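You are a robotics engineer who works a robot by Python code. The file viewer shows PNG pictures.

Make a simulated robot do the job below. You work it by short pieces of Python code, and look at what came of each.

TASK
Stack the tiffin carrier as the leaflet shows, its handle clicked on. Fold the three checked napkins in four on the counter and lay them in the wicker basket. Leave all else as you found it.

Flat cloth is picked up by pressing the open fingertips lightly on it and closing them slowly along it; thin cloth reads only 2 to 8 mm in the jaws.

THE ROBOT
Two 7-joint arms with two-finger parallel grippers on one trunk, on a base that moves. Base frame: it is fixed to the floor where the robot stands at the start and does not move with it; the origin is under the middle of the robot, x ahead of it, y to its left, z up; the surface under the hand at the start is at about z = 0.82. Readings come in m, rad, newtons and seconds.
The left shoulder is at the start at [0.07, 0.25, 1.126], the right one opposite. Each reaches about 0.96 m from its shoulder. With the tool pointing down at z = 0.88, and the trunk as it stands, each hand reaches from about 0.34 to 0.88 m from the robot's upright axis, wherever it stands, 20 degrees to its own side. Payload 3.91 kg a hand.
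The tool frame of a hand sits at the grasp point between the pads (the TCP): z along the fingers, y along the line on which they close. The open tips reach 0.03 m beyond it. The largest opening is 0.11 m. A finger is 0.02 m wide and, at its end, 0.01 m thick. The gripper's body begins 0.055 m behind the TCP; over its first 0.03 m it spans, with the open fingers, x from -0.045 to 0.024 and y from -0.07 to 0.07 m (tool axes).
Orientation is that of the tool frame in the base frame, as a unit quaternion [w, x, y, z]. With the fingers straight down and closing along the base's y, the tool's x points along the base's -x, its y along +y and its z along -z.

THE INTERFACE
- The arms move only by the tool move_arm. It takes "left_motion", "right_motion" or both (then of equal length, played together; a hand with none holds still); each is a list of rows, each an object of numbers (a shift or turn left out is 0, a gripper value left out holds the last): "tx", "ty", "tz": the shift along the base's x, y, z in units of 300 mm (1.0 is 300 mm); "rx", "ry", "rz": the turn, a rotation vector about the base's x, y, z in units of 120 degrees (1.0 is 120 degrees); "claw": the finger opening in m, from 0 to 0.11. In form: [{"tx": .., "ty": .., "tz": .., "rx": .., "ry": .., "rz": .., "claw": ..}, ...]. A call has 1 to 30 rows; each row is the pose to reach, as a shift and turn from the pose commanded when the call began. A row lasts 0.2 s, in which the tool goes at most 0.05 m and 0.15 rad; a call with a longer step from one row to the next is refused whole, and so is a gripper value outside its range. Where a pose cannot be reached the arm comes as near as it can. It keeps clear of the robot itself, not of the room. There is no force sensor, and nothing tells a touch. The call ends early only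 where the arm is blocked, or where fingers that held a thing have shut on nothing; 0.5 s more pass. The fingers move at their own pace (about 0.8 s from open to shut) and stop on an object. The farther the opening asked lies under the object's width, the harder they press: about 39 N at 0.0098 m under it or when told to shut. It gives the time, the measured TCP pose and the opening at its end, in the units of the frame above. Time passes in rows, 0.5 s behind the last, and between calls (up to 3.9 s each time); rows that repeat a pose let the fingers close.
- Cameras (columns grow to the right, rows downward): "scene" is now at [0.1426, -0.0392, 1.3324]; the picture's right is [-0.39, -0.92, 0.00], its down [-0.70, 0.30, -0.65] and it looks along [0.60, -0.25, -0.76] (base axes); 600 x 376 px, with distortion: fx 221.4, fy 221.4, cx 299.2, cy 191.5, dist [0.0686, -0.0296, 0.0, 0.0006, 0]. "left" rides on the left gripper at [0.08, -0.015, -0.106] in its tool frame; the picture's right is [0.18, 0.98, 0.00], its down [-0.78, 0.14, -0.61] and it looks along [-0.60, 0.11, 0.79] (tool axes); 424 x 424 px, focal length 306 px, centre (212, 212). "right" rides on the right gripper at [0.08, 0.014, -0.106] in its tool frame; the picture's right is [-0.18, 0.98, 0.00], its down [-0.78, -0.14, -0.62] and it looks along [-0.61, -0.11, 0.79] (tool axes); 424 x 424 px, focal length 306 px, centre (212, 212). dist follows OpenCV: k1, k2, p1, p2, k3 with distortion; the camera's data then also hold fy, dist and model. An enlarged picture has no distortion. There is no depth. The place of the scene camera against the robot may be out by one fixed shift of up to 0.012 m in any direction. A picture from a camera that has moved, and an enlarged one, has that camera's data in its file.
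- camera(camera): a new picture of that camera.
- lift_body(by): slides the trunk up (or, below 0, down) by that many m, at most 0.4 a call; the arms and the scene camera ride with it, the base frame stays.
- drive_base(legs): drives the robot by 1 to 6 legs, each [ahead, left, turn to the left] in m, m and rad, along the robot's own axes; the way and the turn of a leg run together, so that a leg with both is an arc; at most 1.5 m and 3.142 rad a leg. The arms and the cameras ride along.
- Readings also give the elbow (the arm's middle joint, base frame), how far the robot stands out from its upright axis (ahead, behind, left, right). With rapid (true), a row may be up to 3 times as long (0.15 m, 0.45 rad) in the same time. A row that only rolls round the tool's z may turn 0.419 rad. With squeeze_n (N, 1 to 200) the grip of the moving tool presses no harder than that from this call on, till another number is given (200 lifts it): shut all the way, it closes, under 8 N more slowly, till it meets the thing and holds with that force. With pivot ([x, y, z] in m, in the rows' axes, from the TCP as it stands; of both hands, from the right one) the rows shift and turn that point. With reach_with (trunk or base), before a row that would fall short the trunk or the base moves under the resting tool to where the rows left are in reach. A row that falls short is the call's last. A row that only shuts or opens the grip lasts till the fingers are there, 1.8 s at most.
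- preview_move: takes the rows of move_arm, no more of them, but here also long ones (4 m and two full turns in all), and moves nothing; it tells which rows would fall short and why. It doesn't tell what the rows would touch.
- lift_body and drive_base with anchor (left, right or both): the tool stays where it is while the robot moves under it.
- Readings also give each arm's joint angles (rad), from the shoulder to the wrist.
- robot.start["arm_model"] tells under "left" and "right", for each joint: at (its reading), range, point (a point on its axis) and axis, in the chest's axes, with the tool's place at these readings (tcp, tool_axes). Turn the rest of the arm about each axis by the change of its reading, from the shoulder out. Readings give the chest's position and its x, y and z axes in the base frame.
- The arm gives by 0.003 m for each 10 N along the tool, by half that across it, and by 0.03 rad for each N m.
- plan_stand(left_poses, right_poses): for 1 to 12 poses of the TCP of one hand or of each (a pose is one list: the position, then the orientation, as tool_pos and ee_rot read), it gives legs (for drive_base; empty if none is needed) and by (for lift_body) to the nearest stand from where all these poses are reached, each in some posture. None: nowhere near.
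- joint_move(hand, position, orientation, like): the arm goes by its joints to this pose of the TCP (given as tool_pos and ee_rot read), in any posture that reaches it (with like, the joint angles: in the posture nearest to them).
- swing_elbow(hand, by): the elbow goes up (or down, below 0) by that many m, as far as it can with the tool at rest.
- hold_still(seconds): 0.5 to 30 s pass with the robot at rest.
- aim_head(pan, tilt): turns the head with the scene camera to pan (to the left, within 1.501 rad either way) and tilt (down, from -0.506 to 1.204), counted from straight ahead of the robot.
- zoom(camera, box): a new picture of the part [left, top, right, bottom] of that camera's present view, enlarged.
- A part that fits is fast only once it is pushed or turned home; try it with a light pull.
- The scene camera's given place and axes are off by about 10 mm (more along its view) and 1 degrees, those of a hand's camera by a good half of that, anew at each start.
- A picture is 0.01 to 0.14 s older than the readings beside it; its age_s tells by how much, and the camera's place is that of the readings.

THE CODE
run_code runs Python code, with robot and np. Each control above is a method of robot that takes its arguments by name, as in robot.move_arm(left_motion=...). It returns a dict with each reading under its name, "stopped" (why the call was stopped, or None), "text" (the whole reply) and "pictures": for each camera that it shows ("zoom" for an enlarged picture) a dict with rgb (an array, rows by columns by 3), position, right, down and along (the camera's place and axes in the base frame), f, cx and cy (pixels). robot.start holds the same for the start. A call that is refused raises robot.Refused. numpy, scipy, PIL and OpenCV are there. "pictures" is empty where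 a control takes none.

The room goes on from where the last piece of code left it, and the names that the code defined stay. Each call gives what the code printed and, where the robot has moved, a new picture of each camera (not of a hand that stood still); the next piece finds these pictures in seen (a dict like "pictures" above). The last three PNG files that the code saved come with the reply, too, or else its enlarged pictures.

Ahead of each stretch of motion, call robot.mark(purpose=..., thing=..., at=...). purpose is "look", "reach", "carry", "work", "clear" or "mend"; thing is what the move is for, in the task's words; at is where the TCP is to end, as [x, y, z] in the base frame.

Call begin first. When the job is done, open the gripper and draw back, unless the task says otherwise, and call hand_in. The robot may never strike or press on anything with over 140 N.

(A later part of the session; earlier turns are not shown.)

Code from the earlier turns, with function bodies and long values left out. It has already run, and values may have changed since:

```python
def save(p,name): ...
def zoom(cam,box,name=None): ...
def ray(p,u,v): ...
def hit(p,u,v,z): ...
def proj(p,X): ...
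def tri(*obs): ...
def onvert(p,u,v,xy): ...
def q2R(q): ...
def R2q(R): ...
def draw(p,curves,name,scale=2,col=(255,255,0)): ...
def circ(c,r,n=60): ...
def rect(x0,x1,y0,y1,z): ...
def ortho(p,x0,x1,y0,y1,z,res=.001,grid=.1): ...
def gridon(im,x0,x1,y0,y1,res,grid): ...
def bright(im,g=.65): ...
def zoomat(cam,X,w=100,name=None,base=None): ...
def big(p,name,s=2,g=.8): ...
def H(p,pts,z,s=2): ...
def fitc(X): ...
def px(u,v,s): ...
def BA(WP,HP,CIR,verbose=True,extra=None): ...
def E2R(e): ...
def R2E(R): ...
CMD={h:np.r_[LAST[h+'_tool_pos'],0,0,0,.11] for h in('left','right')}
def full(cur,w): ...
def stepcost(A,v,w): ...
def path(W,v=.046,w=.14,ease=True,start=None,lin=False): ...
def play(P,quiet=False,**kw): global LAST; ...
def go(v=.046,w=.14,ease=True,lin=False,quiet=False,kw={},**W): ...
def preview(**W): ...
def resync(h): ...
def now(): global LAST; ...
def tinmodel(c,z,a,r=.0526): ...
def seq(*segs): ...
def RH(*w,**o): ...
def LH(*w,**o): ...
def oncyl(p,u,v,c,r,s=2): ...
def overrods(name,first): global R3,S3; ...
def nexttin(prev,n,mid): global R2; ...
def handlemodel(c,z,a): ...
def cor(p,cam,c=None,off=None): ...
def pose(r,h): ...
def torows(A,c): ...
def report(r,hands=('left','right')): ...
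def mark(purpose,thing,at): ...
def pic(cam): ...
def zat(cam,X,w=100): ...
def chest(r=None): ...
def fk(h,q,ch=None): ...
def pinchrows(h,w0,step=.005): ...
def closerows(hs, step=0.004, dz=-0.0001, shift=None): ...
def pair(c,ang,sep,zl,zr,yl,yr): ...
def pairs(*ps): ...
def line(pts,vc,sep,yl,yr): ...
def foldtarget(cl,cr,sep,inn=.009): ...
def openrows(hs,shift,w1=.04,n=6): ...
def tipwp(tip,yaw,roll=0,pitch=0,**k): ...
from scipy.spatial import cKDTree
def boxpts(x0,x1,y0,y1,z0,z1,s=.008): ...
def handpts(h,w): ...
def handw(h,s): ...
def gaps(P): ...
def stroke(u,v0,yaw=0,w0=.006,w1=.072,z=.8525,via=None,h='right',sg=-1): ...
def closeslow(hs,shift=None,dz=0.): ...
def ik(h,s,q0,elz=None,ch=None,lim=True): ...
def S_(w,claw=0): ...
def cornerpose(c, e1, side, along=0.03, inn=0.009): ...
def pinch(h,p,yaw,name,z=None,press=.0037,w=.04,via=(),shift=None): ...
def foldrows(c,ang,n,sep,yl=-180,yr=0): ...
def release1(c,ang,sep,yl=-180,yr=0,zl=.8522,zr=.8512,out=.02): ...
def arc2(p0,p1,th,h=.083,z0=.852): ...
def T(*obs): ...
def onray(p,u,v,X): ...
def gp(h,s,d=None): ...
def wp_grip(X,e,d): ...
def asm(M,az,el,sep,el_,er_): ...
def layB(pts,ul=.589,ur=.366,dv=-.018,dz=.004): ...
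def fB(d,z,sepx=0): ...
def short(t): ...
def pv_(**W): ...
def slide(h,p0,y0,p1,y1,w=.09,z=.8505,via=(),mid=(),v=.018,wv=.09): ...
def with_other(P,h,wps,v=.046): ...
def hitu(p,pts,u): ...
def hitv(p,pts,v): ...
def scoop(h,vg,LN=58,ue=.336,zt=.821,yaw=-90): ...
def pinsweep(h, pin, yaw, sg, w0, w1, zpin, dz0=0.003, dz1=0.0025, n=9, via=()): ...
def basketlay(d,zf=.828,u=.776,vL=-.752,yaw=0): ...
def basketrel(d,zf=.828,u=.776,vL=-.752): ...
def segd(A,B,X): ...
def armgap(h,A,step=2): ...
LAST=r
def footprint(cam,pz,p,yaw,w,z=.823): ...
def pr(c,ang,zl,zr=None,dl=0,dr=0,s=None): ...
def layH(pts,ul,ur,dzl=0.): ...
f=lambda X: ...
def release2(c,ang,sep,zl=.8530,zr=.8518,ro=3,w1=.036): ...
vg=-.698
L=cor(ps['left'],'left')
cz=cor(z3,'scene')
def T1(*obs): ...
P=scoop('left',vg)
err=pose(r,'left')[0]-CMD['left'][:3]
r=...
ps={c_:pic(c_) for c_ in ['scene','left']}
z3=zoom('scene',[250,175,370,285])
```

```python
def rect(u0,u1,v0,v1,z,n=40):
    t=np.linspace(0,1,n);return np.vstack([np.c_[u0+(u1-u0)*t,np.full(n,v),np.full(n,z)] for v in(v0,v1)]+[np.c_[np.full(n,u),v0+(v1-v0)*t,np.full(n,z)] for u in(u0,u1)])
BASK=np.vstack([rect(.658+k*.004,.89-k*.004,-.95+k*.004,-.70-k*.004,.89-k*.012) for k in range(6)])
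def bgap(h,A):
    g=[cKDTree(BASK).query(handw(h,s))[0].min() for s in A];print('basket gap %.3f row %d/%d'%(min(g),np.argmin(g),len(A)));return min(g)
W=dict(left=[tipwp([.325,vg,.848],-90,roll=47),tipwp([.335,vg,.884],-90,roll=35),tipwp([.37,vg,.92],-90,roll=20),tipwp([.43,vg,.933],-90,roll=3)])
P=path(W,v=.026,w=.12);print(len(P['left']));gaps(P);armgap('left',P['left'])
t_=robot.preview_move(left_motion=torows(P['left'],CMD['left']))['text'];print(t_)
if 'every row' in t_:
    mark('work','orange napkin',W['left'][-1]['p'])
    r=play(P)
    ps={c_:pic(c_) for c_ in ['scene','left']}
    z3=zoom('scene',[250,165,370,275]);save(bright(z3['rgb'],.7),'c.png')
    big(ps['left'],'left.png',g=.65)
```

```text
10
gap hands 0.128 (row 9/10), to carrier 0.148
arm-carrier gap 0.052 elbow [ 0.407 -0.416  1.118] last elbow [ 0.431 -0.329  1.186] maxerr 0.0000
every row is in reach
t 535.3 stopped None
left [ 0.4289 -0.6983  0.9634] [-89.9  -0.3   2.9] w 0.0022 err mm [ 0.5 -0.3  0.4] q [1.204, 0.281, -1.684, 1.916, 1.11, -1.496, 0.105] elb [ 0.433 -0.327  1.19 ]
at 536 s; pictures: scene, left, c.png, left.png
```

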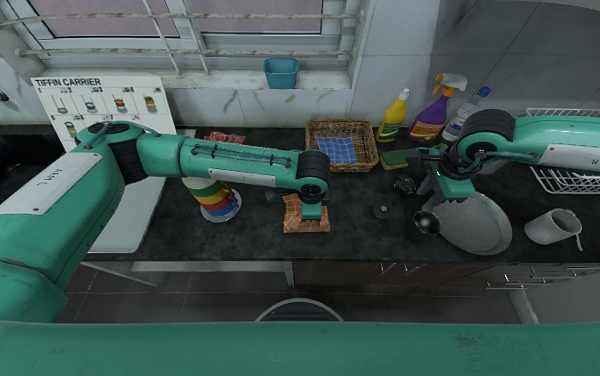

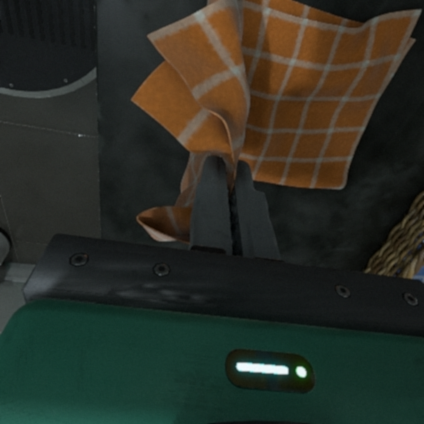

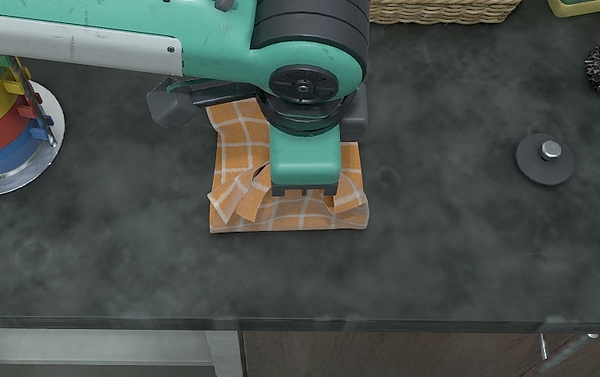

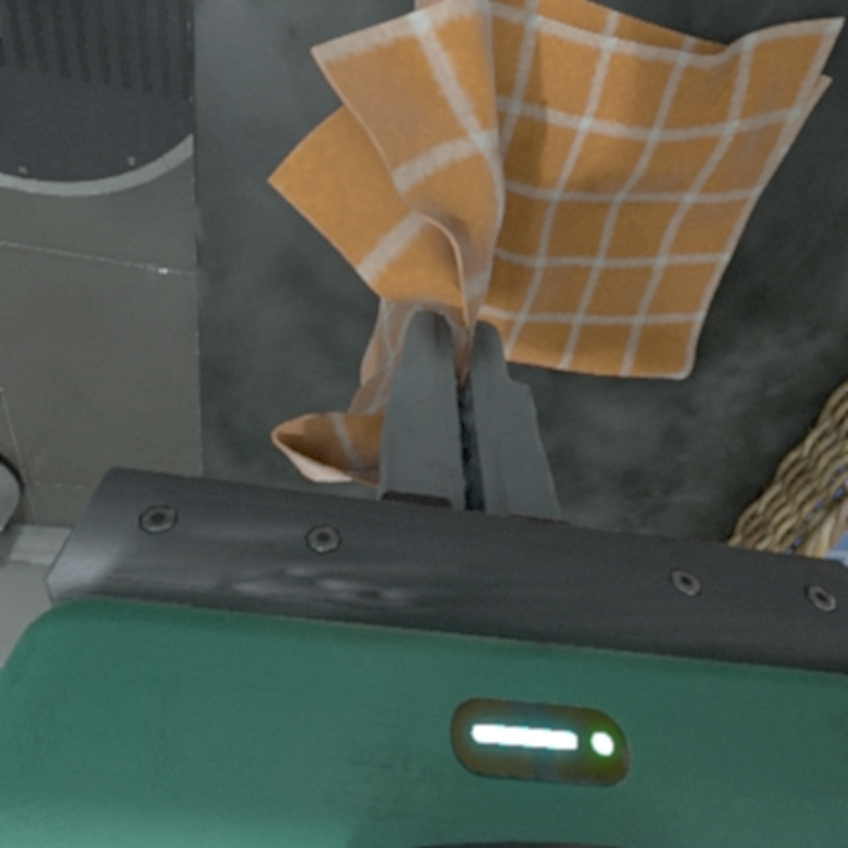

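```python
L=cor(ps['left'],'left')
print(H(L,[(831,77),(845,18),(690,378),(755,200),(600,3)],.823).round(3))
cz=cor(z3,'scene')
print(T1((L,312/2,50/2),(cz,225,222)),T1((L,270/2,181/2),(cz,254,222)),T1((L,272/2,435/2),(cz,337,214)))
print(H(cz,[(210,233),(367,228)],.83,s=1))
```

```text
[[ 0.573 -0.625  0.823]
 [ 0.567 -0.607  0.823]
 [ 0.583 -0.764  0.823]
 [ 0.568 -0.673  0.823]
 [ 0.477 -0.619  0.823]]
(array([ 0.3882, -0.6367,  0.9307]), array([0.0009, 0.0009])) (array([ 0.3826, -0.6604,  0.9434]), array([0.0013, 0.0013])) (array([ 0.3865, -0.7266,  0.9481]), array([0.0017, 0.0017]))
[[ 0.4184 -0.6176  0.83  ]
 [ 0.4229 -0.7668  0.83  ]]
at 536 s; pictures: none, as the robot has not moved
```

```python
W=dict(left=[tipwp([.492,vg,.906],-90,roll=-16),tipwp([.531,vg,.866],-90,roll=-30),tipwp([.543,vg,.842],-90,roll=-36)])
P=path(W,v=.024,w=.12);bgap('left',P['left']);gaps(P);armgap('left',P['left'])
old=CMD['left'].copy();CMD['left']=P['left'][-1].copy()
def brush(h,u0,vg,z=0):
    M=LH
    return seq(M(tipwp([u0+.001,vg,.841+z],-90,roll=-35,claw=.02),one=True),M(tipwp([u0+.002,vg,.840+z],-90,roll=-33),one=True),M(tipwp([u0+.005,vg,.839+z],-90,roll=-28),one=True),
      M(tipwp([u0+.015,vg,.836+z],-90,roll=-16),tipwp([u0+.03,vg,.834+z],-90,roll=-6),tipwp([u0+.05,vg,.833+z],-90,roll=0),v=.014,w=.1,ease=False),M(dict(d=[0,0,.04]),v=.025))
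B=brush('left',.543,vg);bgap('left',B['left']);print(len(B['left']))
CMD['left']=old
print(robot.preview_move(left_motion=torows(P['left'],CMD['left']))['text'])
```

```text
basket gap 0.002 row 8/9
gap hands 0.128 (row 1/9), to carrier 0.125
arm-carrier gap 0.036 elbow [ 0.427 -0.418  1.149] last elbow [ 0.422 -0.454  1.143] maxerr 0.0000
basket gap 0.003 row 0/12
12
every row is in reach
at 536 s; pictures: scene
```

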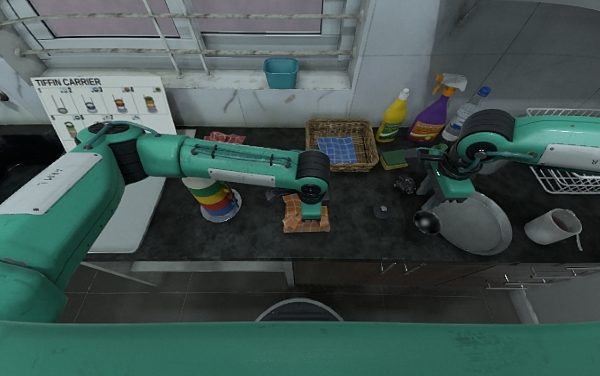

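```python
for ro in [-36,-30,-26,-22,-18]:
    s=full(CMD['left'],tipwp([.543,vg,.842],-90,roll=ro));Hh=handw('left',s);d,i=cKDTree(BASK).query(Hh);k=np.argmin(d);print(ro,d[k].round(3),Hh[k].round(3),BASK[i[k]].round(3),handpts('left',0)[k].round(3))
S=cor(ps['scene'],'scene')
z5=zoom('scene',[295,110,385,180]);save(bright(z5['rgb'],.7),'a.png')
```

```text
-36 0.002 [ 0.658 -0.702  0.892] [ 0.658 -0.7    0.89 ] [-0.004  0.064 -0.078]
-30 0.012 [ 0.648 -0.702  0.897] [ 0.658 -0.7    0.89 ] [-0.004  0.064 -0.07 ]
-26 0.018 [ 0.641 -0.702  0.897] [ 0.658 -0.7    0.89 ] [-0.004  0.064 -0.063]
-22 0.025 [ 0.634 -0.702  0.897] [ 0.658 -0.7    0.89 ] [-0.004  0.064 -0.055]
-18 0.031 [ 0.63  -0.702  0.903] [ 0.658 -0.7    0.89 ] [-0.004  0.064 -0.055]
at 536 s; pictures: a.png
```

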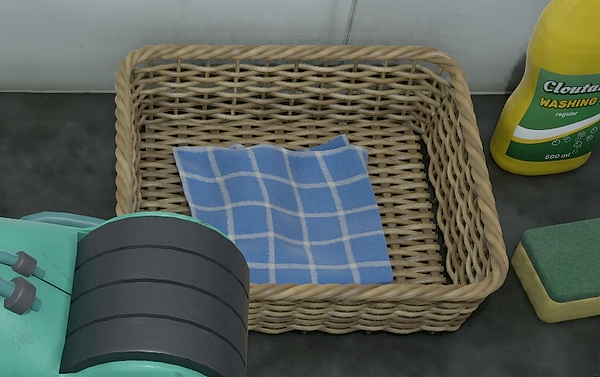

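```python
mark('work','orange napkin',tipwp([.543,vg,.842],-90,roll=-28)['p'])
LAST=robot.swing_elbow(hand='left',by=.16);report(LAST,('left',))
W=dict(left=[tipwp([.492,vg,.906],-90,roll=-14),tipwp([.532,vg,.866],-90,roll=-25),tipwp([.544,vg,.842],-90,roll=-28)])
P=path(W,v=.024,w=.12);bgap('left',P['left']);gaps(P);g=armgap('left',P['left'])
t_=robot.preview_move(left_motion=torows(P['left'],CMD['left']))['text'];print(t_)
if 'every row' in t_ and g>.04:
    r=play(P)
    ps={c_:pic(c_) for c_ in ['scene','left']}
    z3=zoom('scene',[250,165,370,275]);save(bright(z3['rgb'],.7),'c.png')
    big(ps['left'],'left.png',g=.65)
```

```text
t 537.9 stopped None
left [ 0.4292 -0.6979  0.9634] [-90.2   0.    2.8] w 0.0022 err mm [0.7 0.1 0.4] q [1.635, 0.136, -2.121, 1.922, 1.375, -1.052, 0.257] elb [ 0.469 -0.381  1.344]
basket gap 0.015 row 8/9
gap hands 0.128 (row 1/9), to carrier 0.125
arm-carrier gap 0.070 elbow [ 0.452 -0.432  1.205] last elbow [ 0.452 -0.432  1.205] maxerr 0.0000
every row is in reach
t 540.5 stopped None
left [ 0.5577 -0.6981  0.8682] [-90.2  -0.2 -27.7] w 0.0022 err mm [-0.4 -0.1 -0.3] q [1.293, 0.024, -1.963, 0.986, 1.962, -1.37, -0.698] elb [ 0.454 -0.427  1.211]
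at 541 s; pictures: scene, left, c.png, left.png
```

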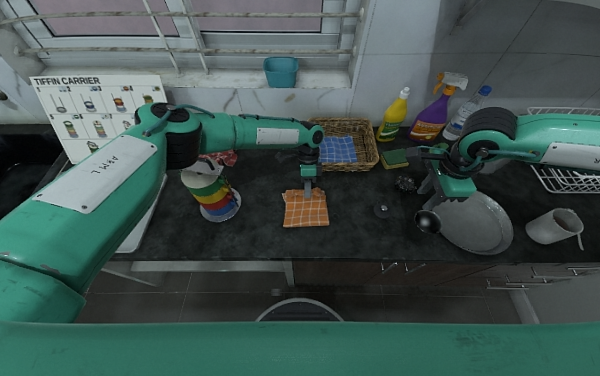

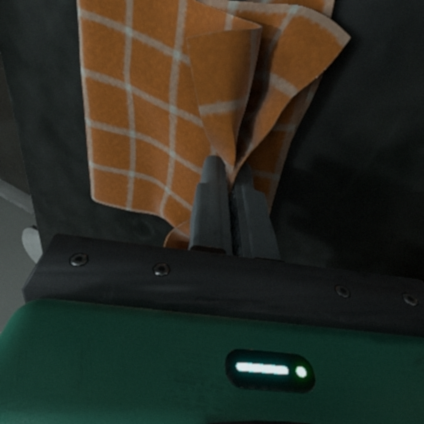

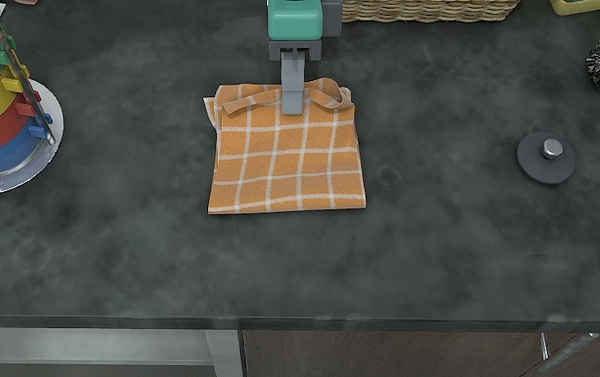

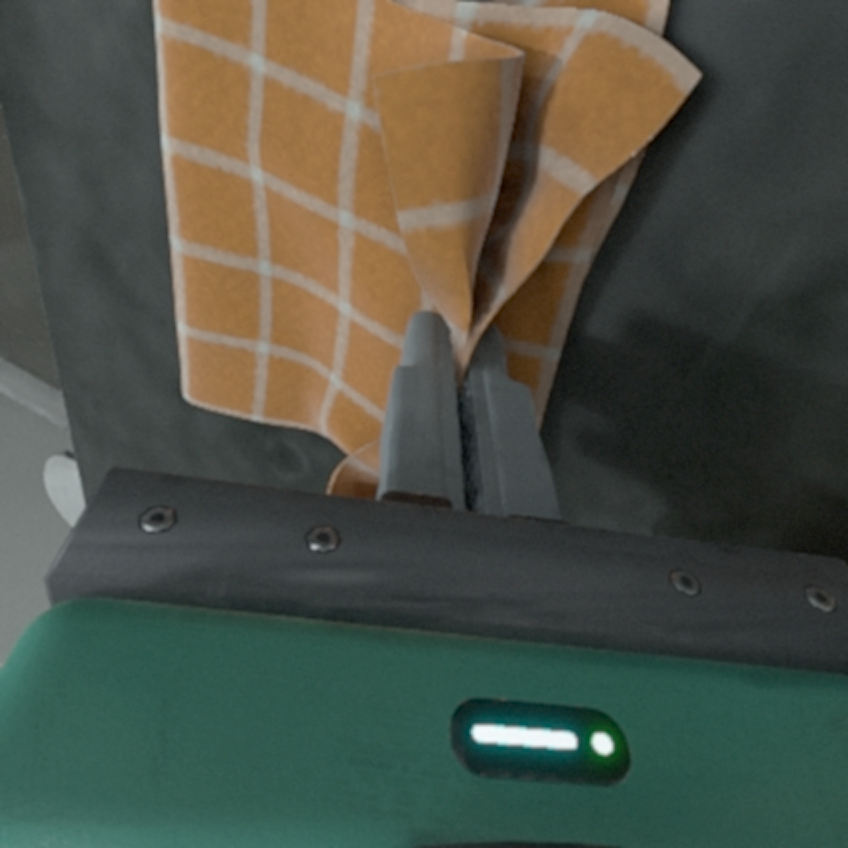

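```python
def brush(u0,vg,z=0):
    M=LH
    return seq(M(tipwp([u0+.000,vg,.841+z],-90,roll=-26,claw=.018),one=True),M(tipwp([u0+.002,vg,.840+z],-90,roll=-23),one=True),M(tipwp([u0+.006,vg,.838+z],-90,roll=-18),one=True),
      M(tipwp([u0+.016,vg,.835+z],-90,roll=-10),tipwp([u0+.03,vg,.833+z],-90,roll=-3),tipwp([u0+.05,vg,.832+z],-90,roll=0),v=.014,w=.1,ease=False),M(dict(d=[-.003,0,.04]),dict(p=[.54,-.70,.95],claw=.016),v=.03))
B=brush(.544,vg);g=bgap('left',B['left']);armgap('left',B['left']);print(len(B['left']))
if g>.011:
    mark('work','orange napkin',[.594,vg,.862])
    r=play(B)
    ps={c_:pic(c_) for c_ in ['scene','left']}
    z3=zoom('scene',[265,175,350,240]);save(bright(z3['rgb'],.7),'c.png')
    big(ps['left'],'left.png',g=.65)
```

```text
basket gap 0.017 row 0/13
arm-carrier gap 0.073 elbow [ 0.455 -0.429  1.212] last elbow [ 0.47  -0.381  1.316] maxerr 0.0000
13
t 543.7 stopped None
left [ 0.5396 -0.6996  0.9503] [-90.2   0.1   0.1] w 0.0154 err mm [-0.4  0.4  0.3] q [1.59, 0.133, -2.094, 1.573, 1.585, -1.049, -0.143] elb [ 0.469 -0.383  1.326]
at 544 s; pictures: scene, left, c.png, left.png
```

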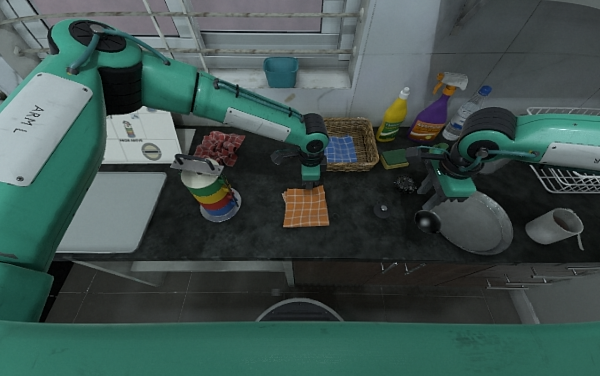

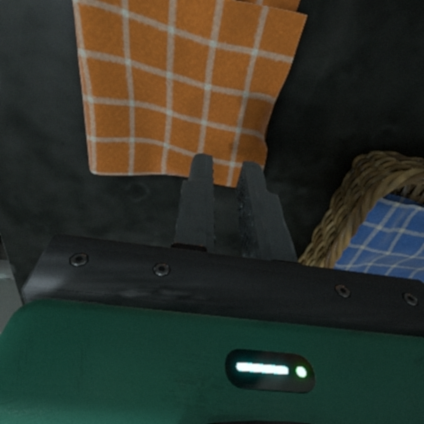

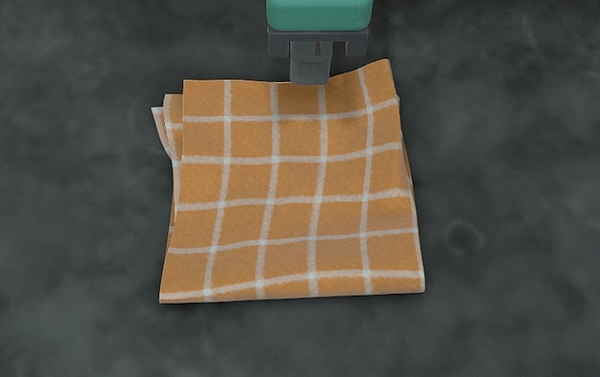

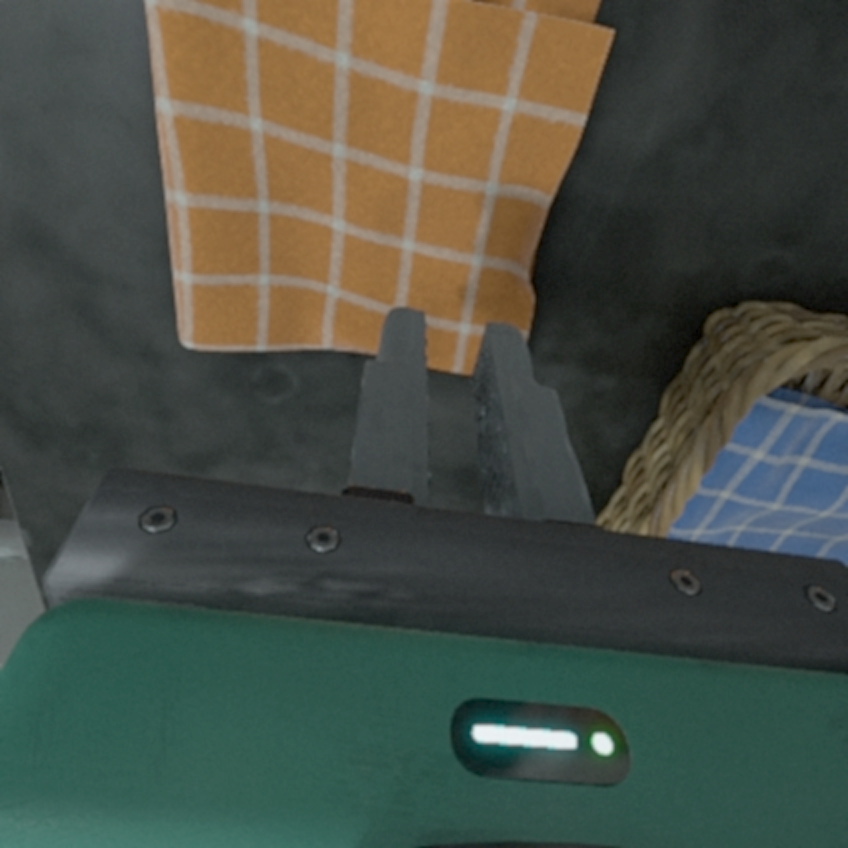

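```python
cz=cor(z3,'scene');L=cor(ps['left'],'left')
Q=H(cz,[(160,303),(425,291),(389,60),(183,80),(151,108),(403,135)],.825,s=1);print(Q.round(3))
print(H(L,[(182,347),(470,374),(614,30),(146,0)],.825).round(3))
P=slide('left',[.505,-.692],-88,[.382,-.628],-180,w=.066,z=.8515,wv=.13);gaps(P);armgap('left',P['left']);print(len(P['left']))
print(robot.preview_move(left_motion=torows(P['left'],CMD['left']))['text'])
```

```text
[[ 0.438 -0.616  0.825]
 [ 0.445 -0.767  0.825]
 [ 0.604 -0.756  0.825]
 [ 0.589 -0.625  0.825]
 [ 0.569 -0.605  0.825]
 [ 0.548 -0.761  0.825]]
[[ 0.436 -0.777  0.825]
 [ 0.568 -0.769  0.825]
 [ 0.584 -0.627  0.825]
 [ 0.433 -0.647  0.825]]
gap hands 0.134 (row 0/21), to carrier 0.093
arm-carrier gap 0.091 elbow [ 0.466 -0.392  1.268] last elbow [ 0.47  -0.39   1.341] maxerr 0.0000
21
every row is in reach
at 544 s; pictures: scene
```

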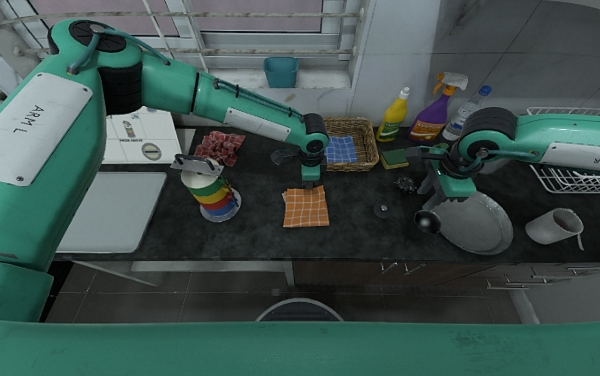

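```python
P=slide('left',[.507,-.695],-88,[.3835,-.628],-181.5,w=.066,z=.8515,wv=.13)
mark('work','orange napkin',[.3835,-.628,.8515])
r=play(P)
ps={c_:pic(c_) for c_ in ['scene','left']}
z3=zoom('scene',[245,205,345,285]);save(bright(z3['rgb'],.7),'c.png')
big(ps['left'],'left.png',g=.65)
z5=zoom('scene',[185,120,260,180]);save(bright(z5['rgb'],.7),'a.png')
```

```text
t 548.4 stopped None
left [ 0.3835 -0.6272  0.8815] [178.6   0.    0. ] w 0.0661 err mm [ 0.   0.8 -0. ] q [1.436, 0.298, -2.189, 1.998, 1.129, -1.049, -1.307] elb [ 0.453 -0.318  1.265]
at 548 s; pictures: scene, left, c.png, left.png, a.png
```

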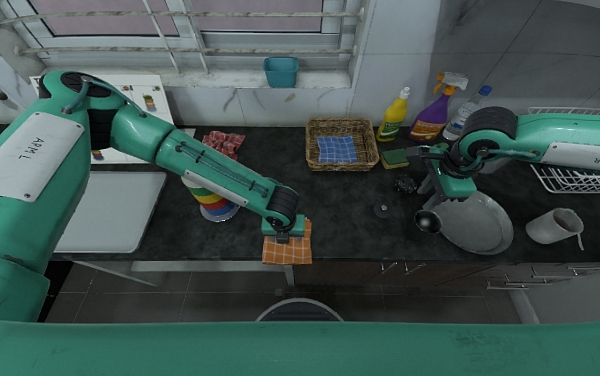

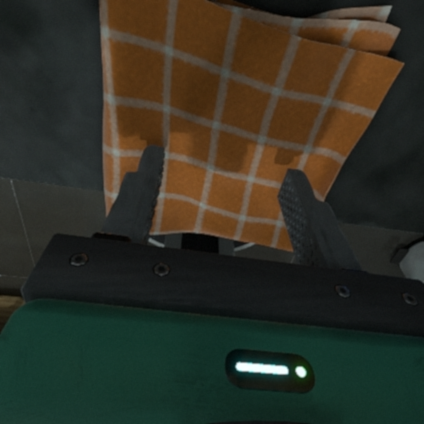

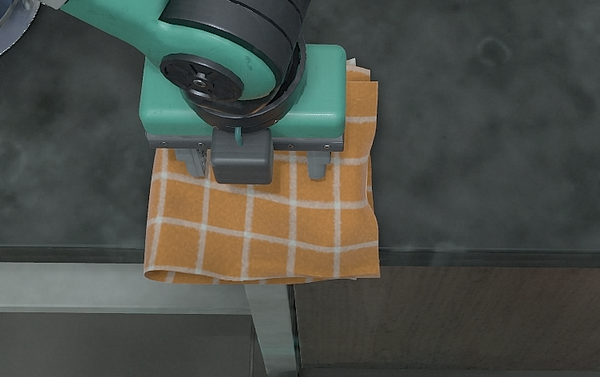

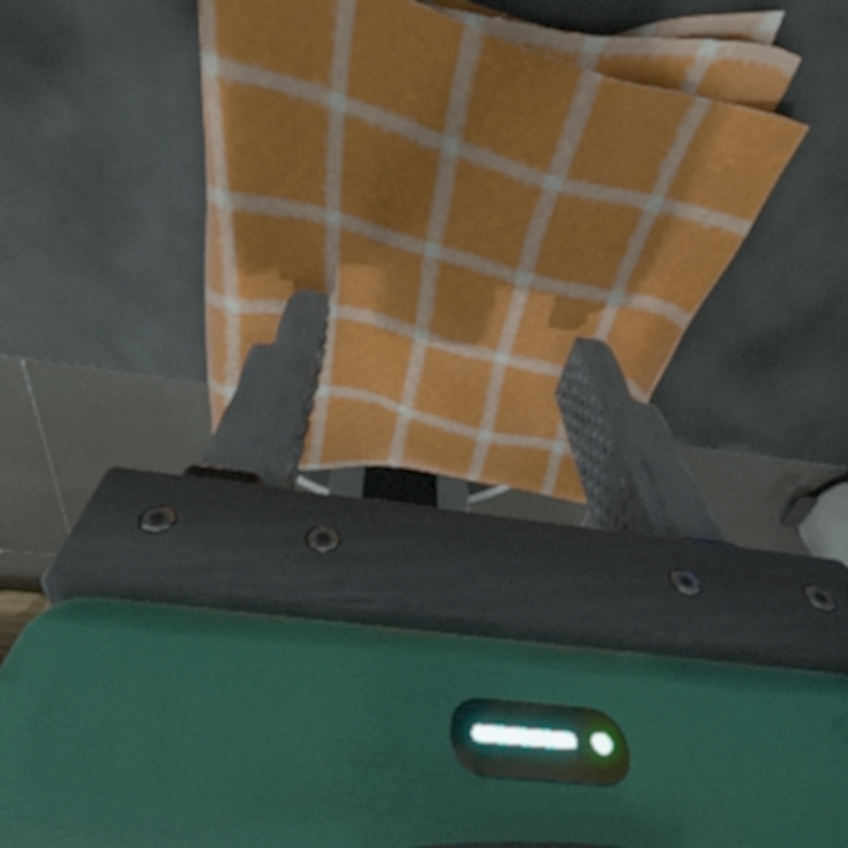

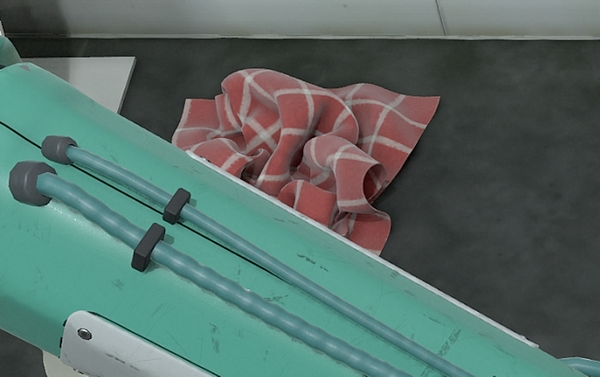

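```python
cz=cor(z3,'scene');print(H(cz,[(145,277),(380,277),(262,282),(378,82)],.822,s=1).round(3))
vg=-.626
WL=[dict(p=[.42,-.60,.98],yaw=-180),dict(p=[.56,-.57,1.10]),dict(p=[.70,-.48,1.10],claw=.10),dict(p=[.735,-.38,1.03])]
WR=[dict(p=[.38,-.88,1.0],yaw=-92,roll=10,claw=.06),tipwp([.33,-.74,.91],-90,32),tipwp([.29,vg-.01,.845],-90,50),tipwp([.288,vg,.817],-90,55)]
P=with_other(path(dict(left=WL),v=.046),'right',WR,v=.036)
print(len(P['left']));gaps(P);armgap('left',P['left']);armgap('right',P['right'])
print(robot.preview_move(**{h+'_motion':torows(P[h],CMD[h]) for h in P})['text'])
```

```text
[[ 0.322 -0.556  0.822]
 [ 0.321 -0.706  0.822]
 [ 0.318 -0.631  0.822]
 [ 0.457 -0.709  0.822]]
15
gap hands 0.115 (row 4/15), to carrier 0.080
arm-carrier gap 0.105 elbow [ 0.453 -0.308  1.281] last elbow [ 0.418 -0.221  1.328] maxerr 0.0000
arm-carrier gap 0.306 elbow [ 0.388 -0.8    1.113] last elbow [ 0.388 -0.8    1.113] maxerr 0.0000
every row is in reach
at 548 s; pictures: scene
```

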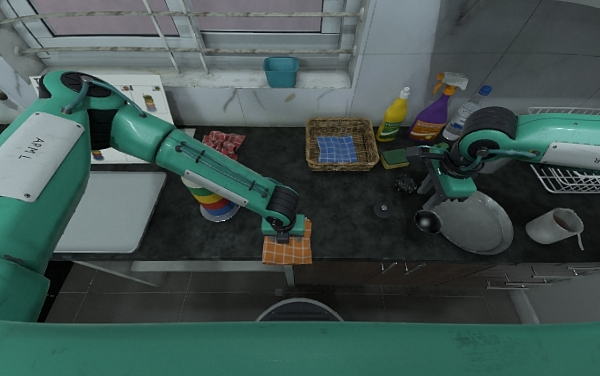

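```python
L=cor(ps['left'],'left');print(H(L,[(400,467),(580,500),(305,470),(200,378),(690,445)],.822).round(3),H(cz,[(100,247),(450,250)],.82,s=1).round(3))
mark('reach','orange napkin',WR[-1]['p'])
r=play(P)
ps={c_:pic(c_) for c_ in ['scene','left','right']}
z3=zoom('scene',[245,205,345,285]);save(bright(z3['rgb'],.7),'c.png')
big(ps['left'],'left.png',g=.6);big(ps['right'],'right.png',g=.7)
```

```text
[[ 0.31  -0.624  0.822]
 [ 0.303 -0.698  0.822]
 [ 0.303 -0.588  0.822]
 [ 0.34  -0.551  0.822]
 [ 0.337 -0.73   0.822]] [[ 0.342 -0.524  0.82 ]
 [ 0.339 -0.753  0.82 ]]
t 552.5 stopped None
left [ 0.7349 -0.38    1.0302] [179.8  -0.1   0.1] w 0.1 err mm [-0.1 -0.   0.2] q [1.613, 0.571, -1.957, 1.143, 1.759, -1.255, -2.611] elb [ 0.417 -0.218  1.335]
right [ 0.2625 -0.6268  0.8342] [-89.7  -0.5  54.7] w 0.0599 err mm [-1.  -0.8 -0. ] q [1.012, -0.272, -2.522, 1.894, -2.862, 1.997, 1.056] elb [ 0.387 -0.8    1.111]
at 553 s; pictures: scene, right, left, c.png, left.png, right.png
```

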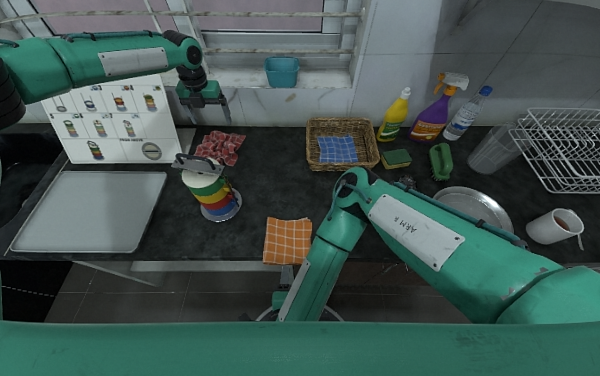

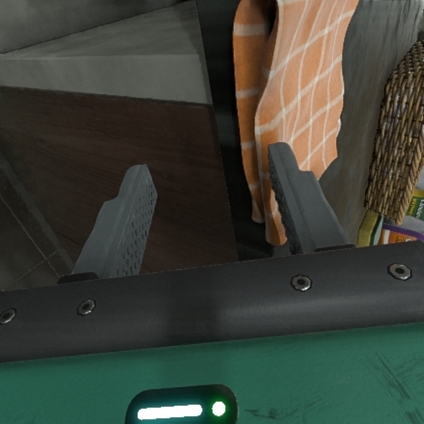

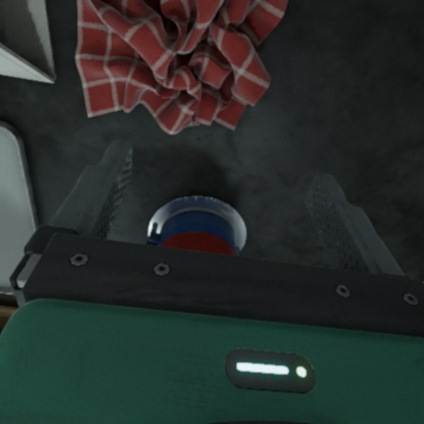

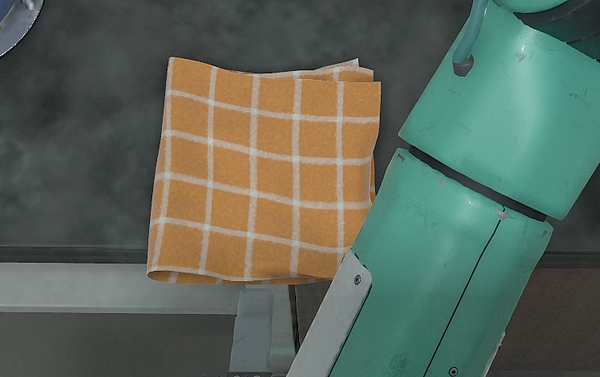

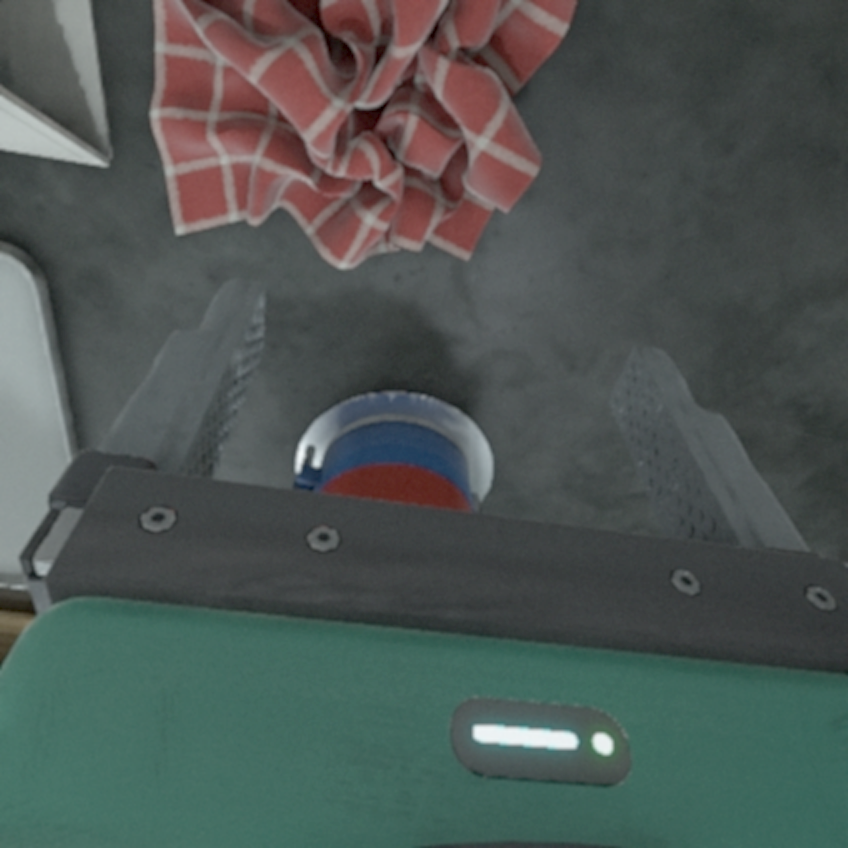

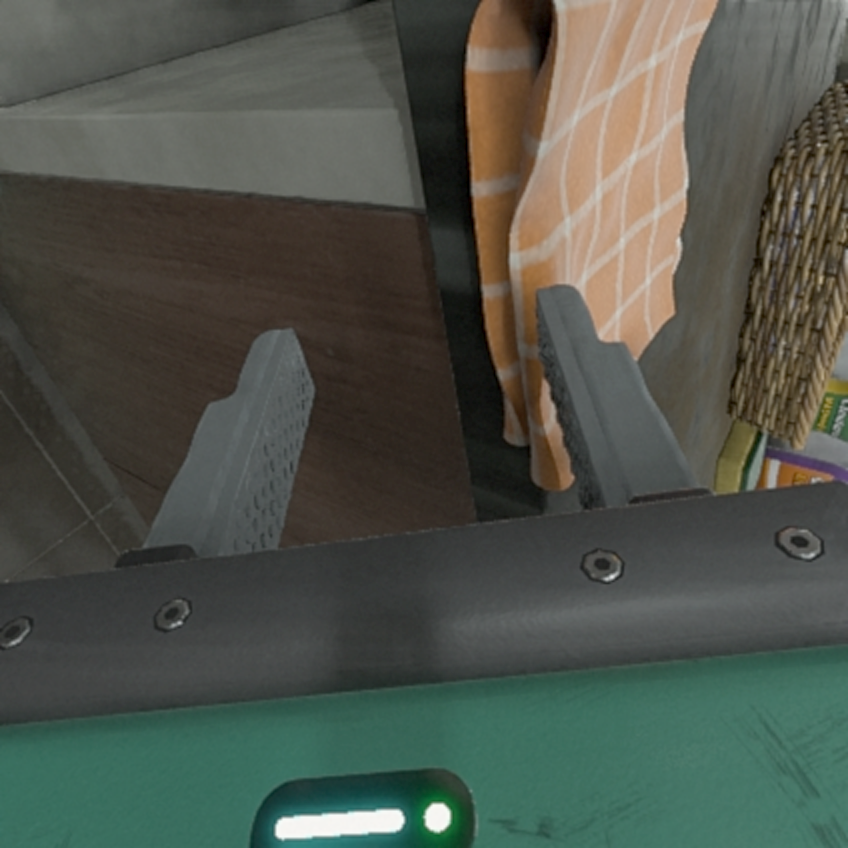

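```python
P=scoop('right',-.627,LN=55,ue=.339,zt=.8205)
t_=robot.preview_move(right_motion=torows(P['right'],CMD['right']))['text'];print(t_)
if 'every row' in t_:
    mark('reach','orange napkin',P['right'][-1][:3])
    r=play(P)
    ps={c_:pic(c_) for c_ in ['scene','right']}
    z3=zoom('scene',[245,205,345,285]);save(bright(z3['rgb'],.7),'c.png')
    big(ps['right'],'right.png',g=.7)
    z5=zoom('scene',[295,110,385,180]);save(bright(z5['rgb'],.7),'a.png')
```

```text
every row is in reach
t 554.4 stopped None
right [ 0.313  -0.6276  0.8408] [-90.2  -0.5  55. ] w 0.0034 err mm [-0.3 -0.6  0.4] q [1.105, -0.229, -2.489, 1.888, -2.854, 1.906, 1.025] elb [ 0.41  -0.816  1.14 ]
at 554 s; pictures: scene, right, c.png, right.png, a.png
```

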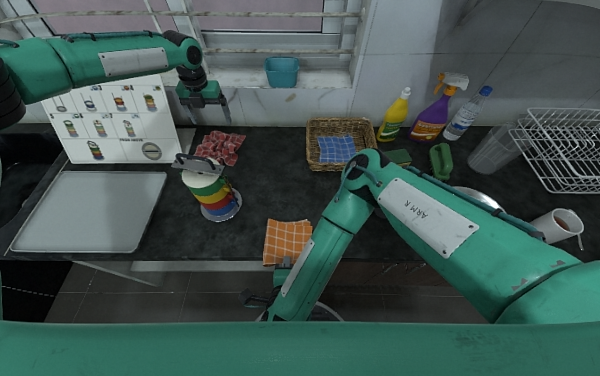

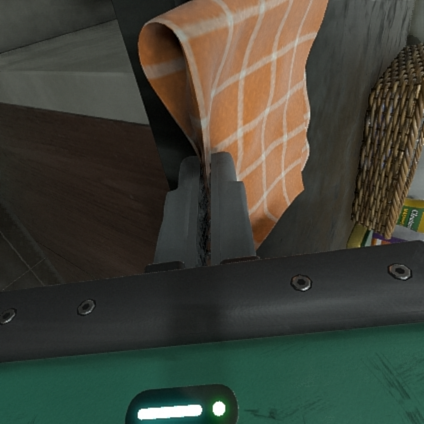

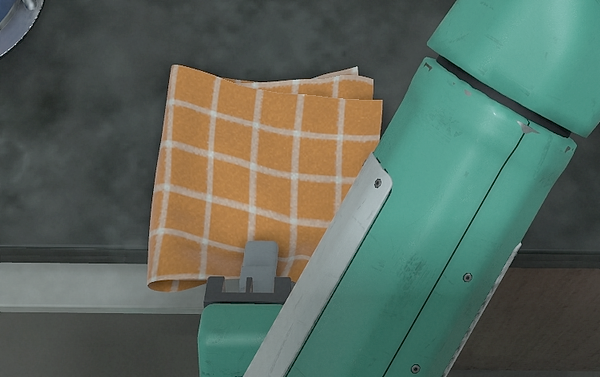

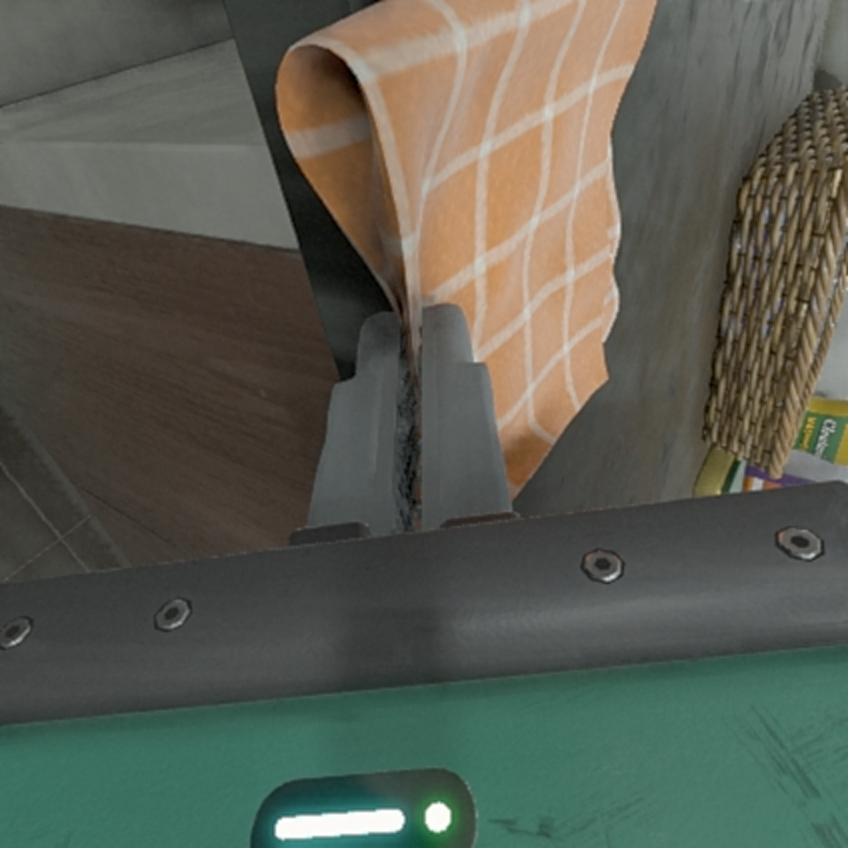

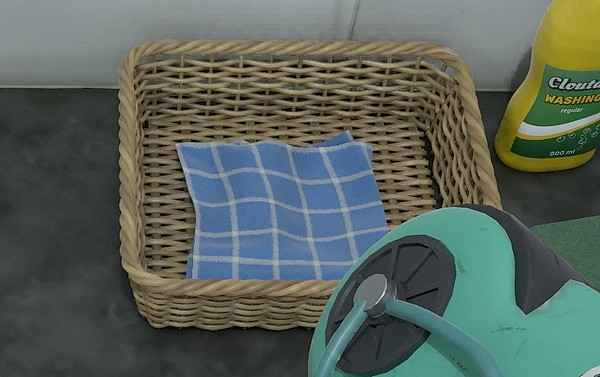

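```python
vg=-.627;d_=.035;zf=.836
BL=basketlay(d_,zf)
W=dict(right=[tipwp([.345,vg,.85],-90,48),tipwp([.385,vg,.905],-90,25),tipwp([.46,-.68,.98],-65,5),tipwp([.60,-.75,1.02],-25,0),BL[0],BL[1]])
P=path(W,v=.034,w=.13);print(len(P['right']));gaps(P)
t_=robot.preview_move(right_motion=torows(P['right'],CMD['right']))['text'];print(t_)
if 'every row' in t_:
    mark('carry','orange napkin',BL[-1]['p'])
    r=play(P)
    ps={c_:pic(c_) for c_ in ['scene','right']}
    big(ps['right'],'right.png',g=.7)
    z5=zoom('scene',[280,90,390,180]);save(bright(z5['rgb'],.7),'a.png')
```

```text
21
gap hands 0.231 (row 20/21), to carrier 0.112
every row is in reach
t 559.1 stopped None
right [ 0.7762 -0.7427  1.0403] [ 0.3 -0.  -0.2] w 0.0028 err mm [ 0.2 -0.7 -0.7] q [1.541, 0.119, -1.85, 0.787, -1.395, 1.349, -2.492] elb [ 0.471 -0.948  1.312]
at 560 s; pictures: scene, right, right.png, a.png
```

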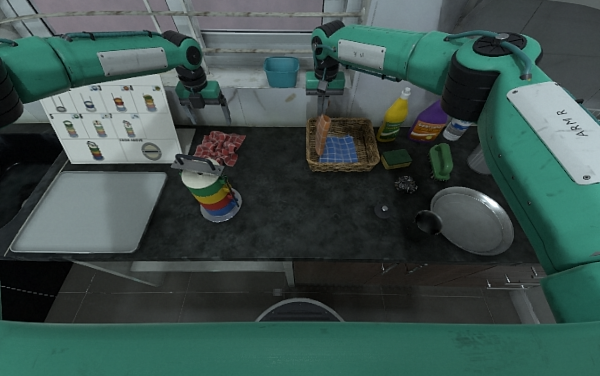

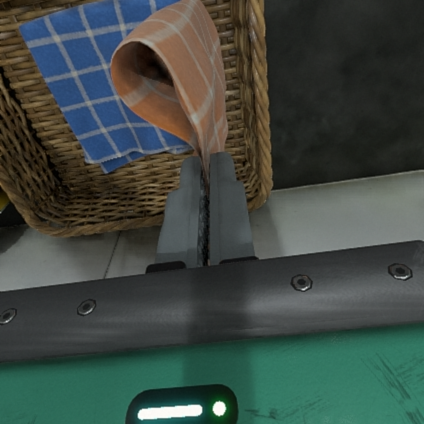

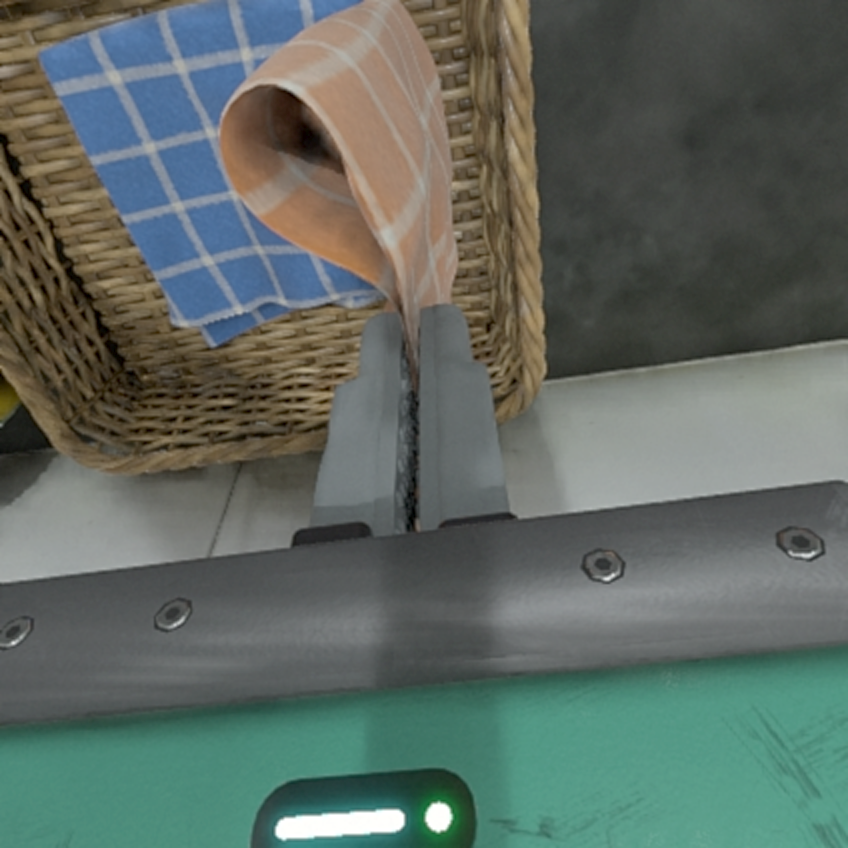

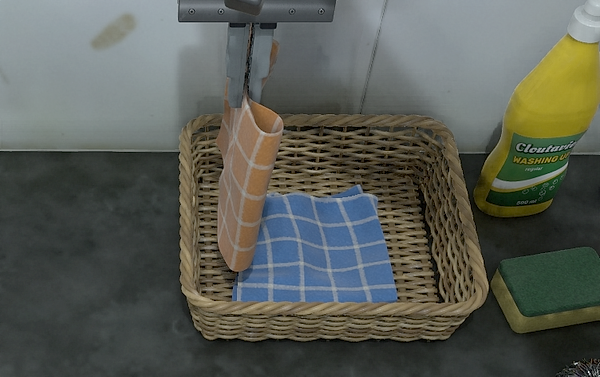

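```python
cz=cor(z5,'scene');R_=cor(ps['right'],'right')
print(T1((cz,238,272),(R_,385/2,0/2)),T1((cz,283,122),(R_,222/2,120/2)))
for u_ in [.69,.70,.71,.72]:
    o,d=ray(cz,238,272);print(u_,(o+d*(u_-o[0])/d[0]).round(3))
print('blue',H(cz,[(232,302),(262,195),(378,197),(398,300)],.835,s=1).round(3))
print('blue R',H(R_,[(38,50),(172,322),(215,347),(380,300)],.833).round(3))
print('rim R',H(R_,[(540,200),(545,370),(0,345),(60,450)],.885).round(3))
```

```text
(array([ 0.7113, -0.7457,  0.8685]), array([0.0005, 0.0005])) (array([ 0.7148, -0.7662,  1.0331]), array([0.0004, 0.0004]))
0.69 [ 0.69  -0.742  0.893]
0.7 [ 0.7   -0.744  0.882]
0.71 [ 0.71  -0.745  0.87 ]
0.72 [ 0.72  -0.746  0.859]
blue [[ 0.704 -0.742  0.835]
 [ 0.84  -0.778  0.835]
 [ 0.837 -0.893  0.835]
 [ 0.706 -0.895  0.835]]
blue R [[ 0.704 -0.903  0.833]
 [ 0.841 -0.901  0.833]
 [ 0.861 -0.883  0.833]
 [ 0.847 -0.78   0.833]]
rim R [[ 0.789 -0.696  0.885]
 [ 0.874 -0.698  0.885]
 [ 0.815 -0.961  0.885]
 [ 0.882 -0.968  0.885]]
at 560 s; pictures: none, as the robot has not moved
```

```python
d_=.026;BL=basketlay(d_,zf,vL=-.754)
P=seq(RH(BL[2],v=.025,ease=False),RH(*BL[3:],v=.018))
t_=robot.preview_move(right_motion=torows(P['right'],CMD['right']))['text'];print(t_,len(P['right']));bgap('right',P['right'])
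old=CMD['right'].copy();CMD['right']=P['right'][-1].copy();Q=basketrel(d_,zf,vL=-.754);bgap('right',Q['right']);CMD['right']=old
if 'every row' in t_:
    mark('carry','orange napkin',BL[-1]['p'])
    r=play(P)
    ps={c_:pic(c_) for c_ in ['right']}
    big(ps['right'],'right.png',g=.7)
    z5=zoom('scene',[290,105,390,180]);save(bright(z5['rgb'],.7),'a.png')
```

```text
every row is in reach 14
basket gap 0.030 row 13/14
basket gap 0.009 row 4/11
t 563.4 stopped None
right [ 0.7766 -0.8807  0.8773] [ 0.2 -0.1 11.8] w 0.0028 err mm [ 0.6 -1.4 -2. ] q [1.26, 0.29, -1.733, 0.606, -1.321, 1.119, -2.899] elb [ 0.441 -1.014  1.207]
at 564 s; pictures: scene, right, right.png, a.png
```

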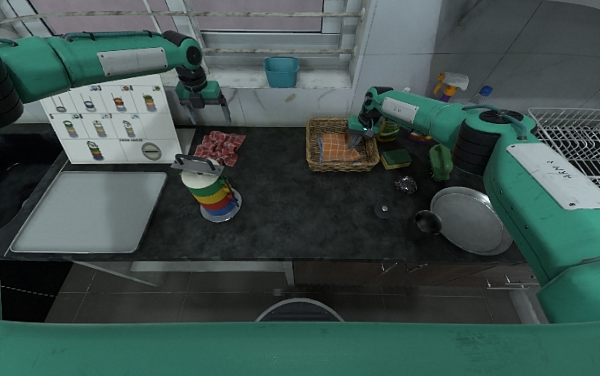

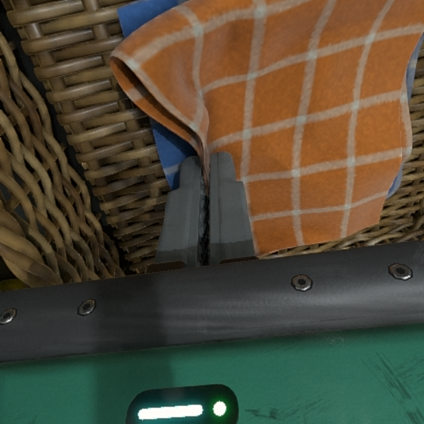

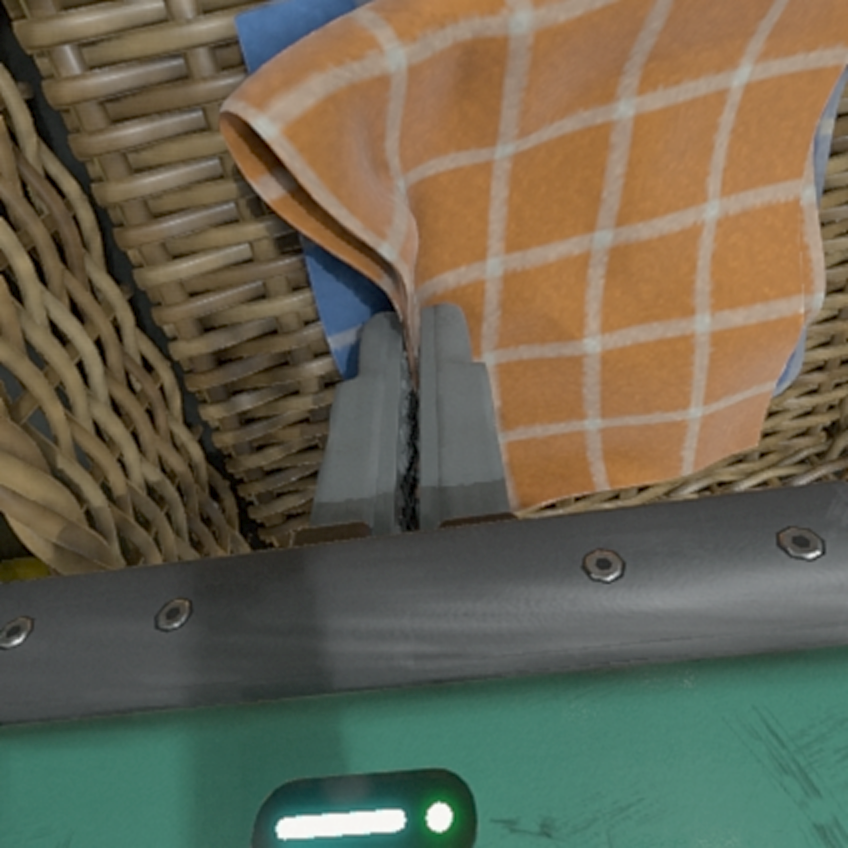

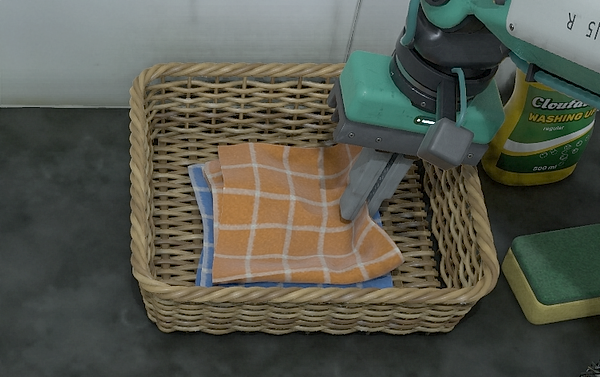

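```python
R_=cor(ps['right'],'right');print('floor edge',H(R_,[(130,300),(60,130),(230,500)],.828).round(3))
Q=basketrel(d_,zf+.001,vL=-.752);bgap('right',Q['right'])
mark('clear','orange napkin',[.72,-.87,1.0])
r=play(Q)
ps={c_:pic(c_) for c_ in ['scene','left','right']}
big(ps['right'],'right.png',g=.7)
z5=zoom('scene',[290,105,390,180]);save(bright(z5['rgb'],.7),'a.png')
z6=zoom('scene',[185,120,260,180]);save(bright(z6['rgb'],.7),'b.png')
```

```text
floor edge [[ 0.754 -0.942  0.828]
 [ 0.715 -0.938  0.828]
 [ 0.826 -0.943  0.828]]
basket gap 0.011 row 4/11
t 566.7 stopped None
right [ 0.7202 -0.8708  0.9996] [ 0.  -0.  -0.1] w 0.0196 err mm [ 0.2 -0.8 -0.4] q [1.541, 0.473, -1.901, 1.197, -1.471, 1.237, -2.428] elb [ 0.436 -1.084  1.311]
at 567 s; pictures: scene, right, right.png, a.png, b.png
```

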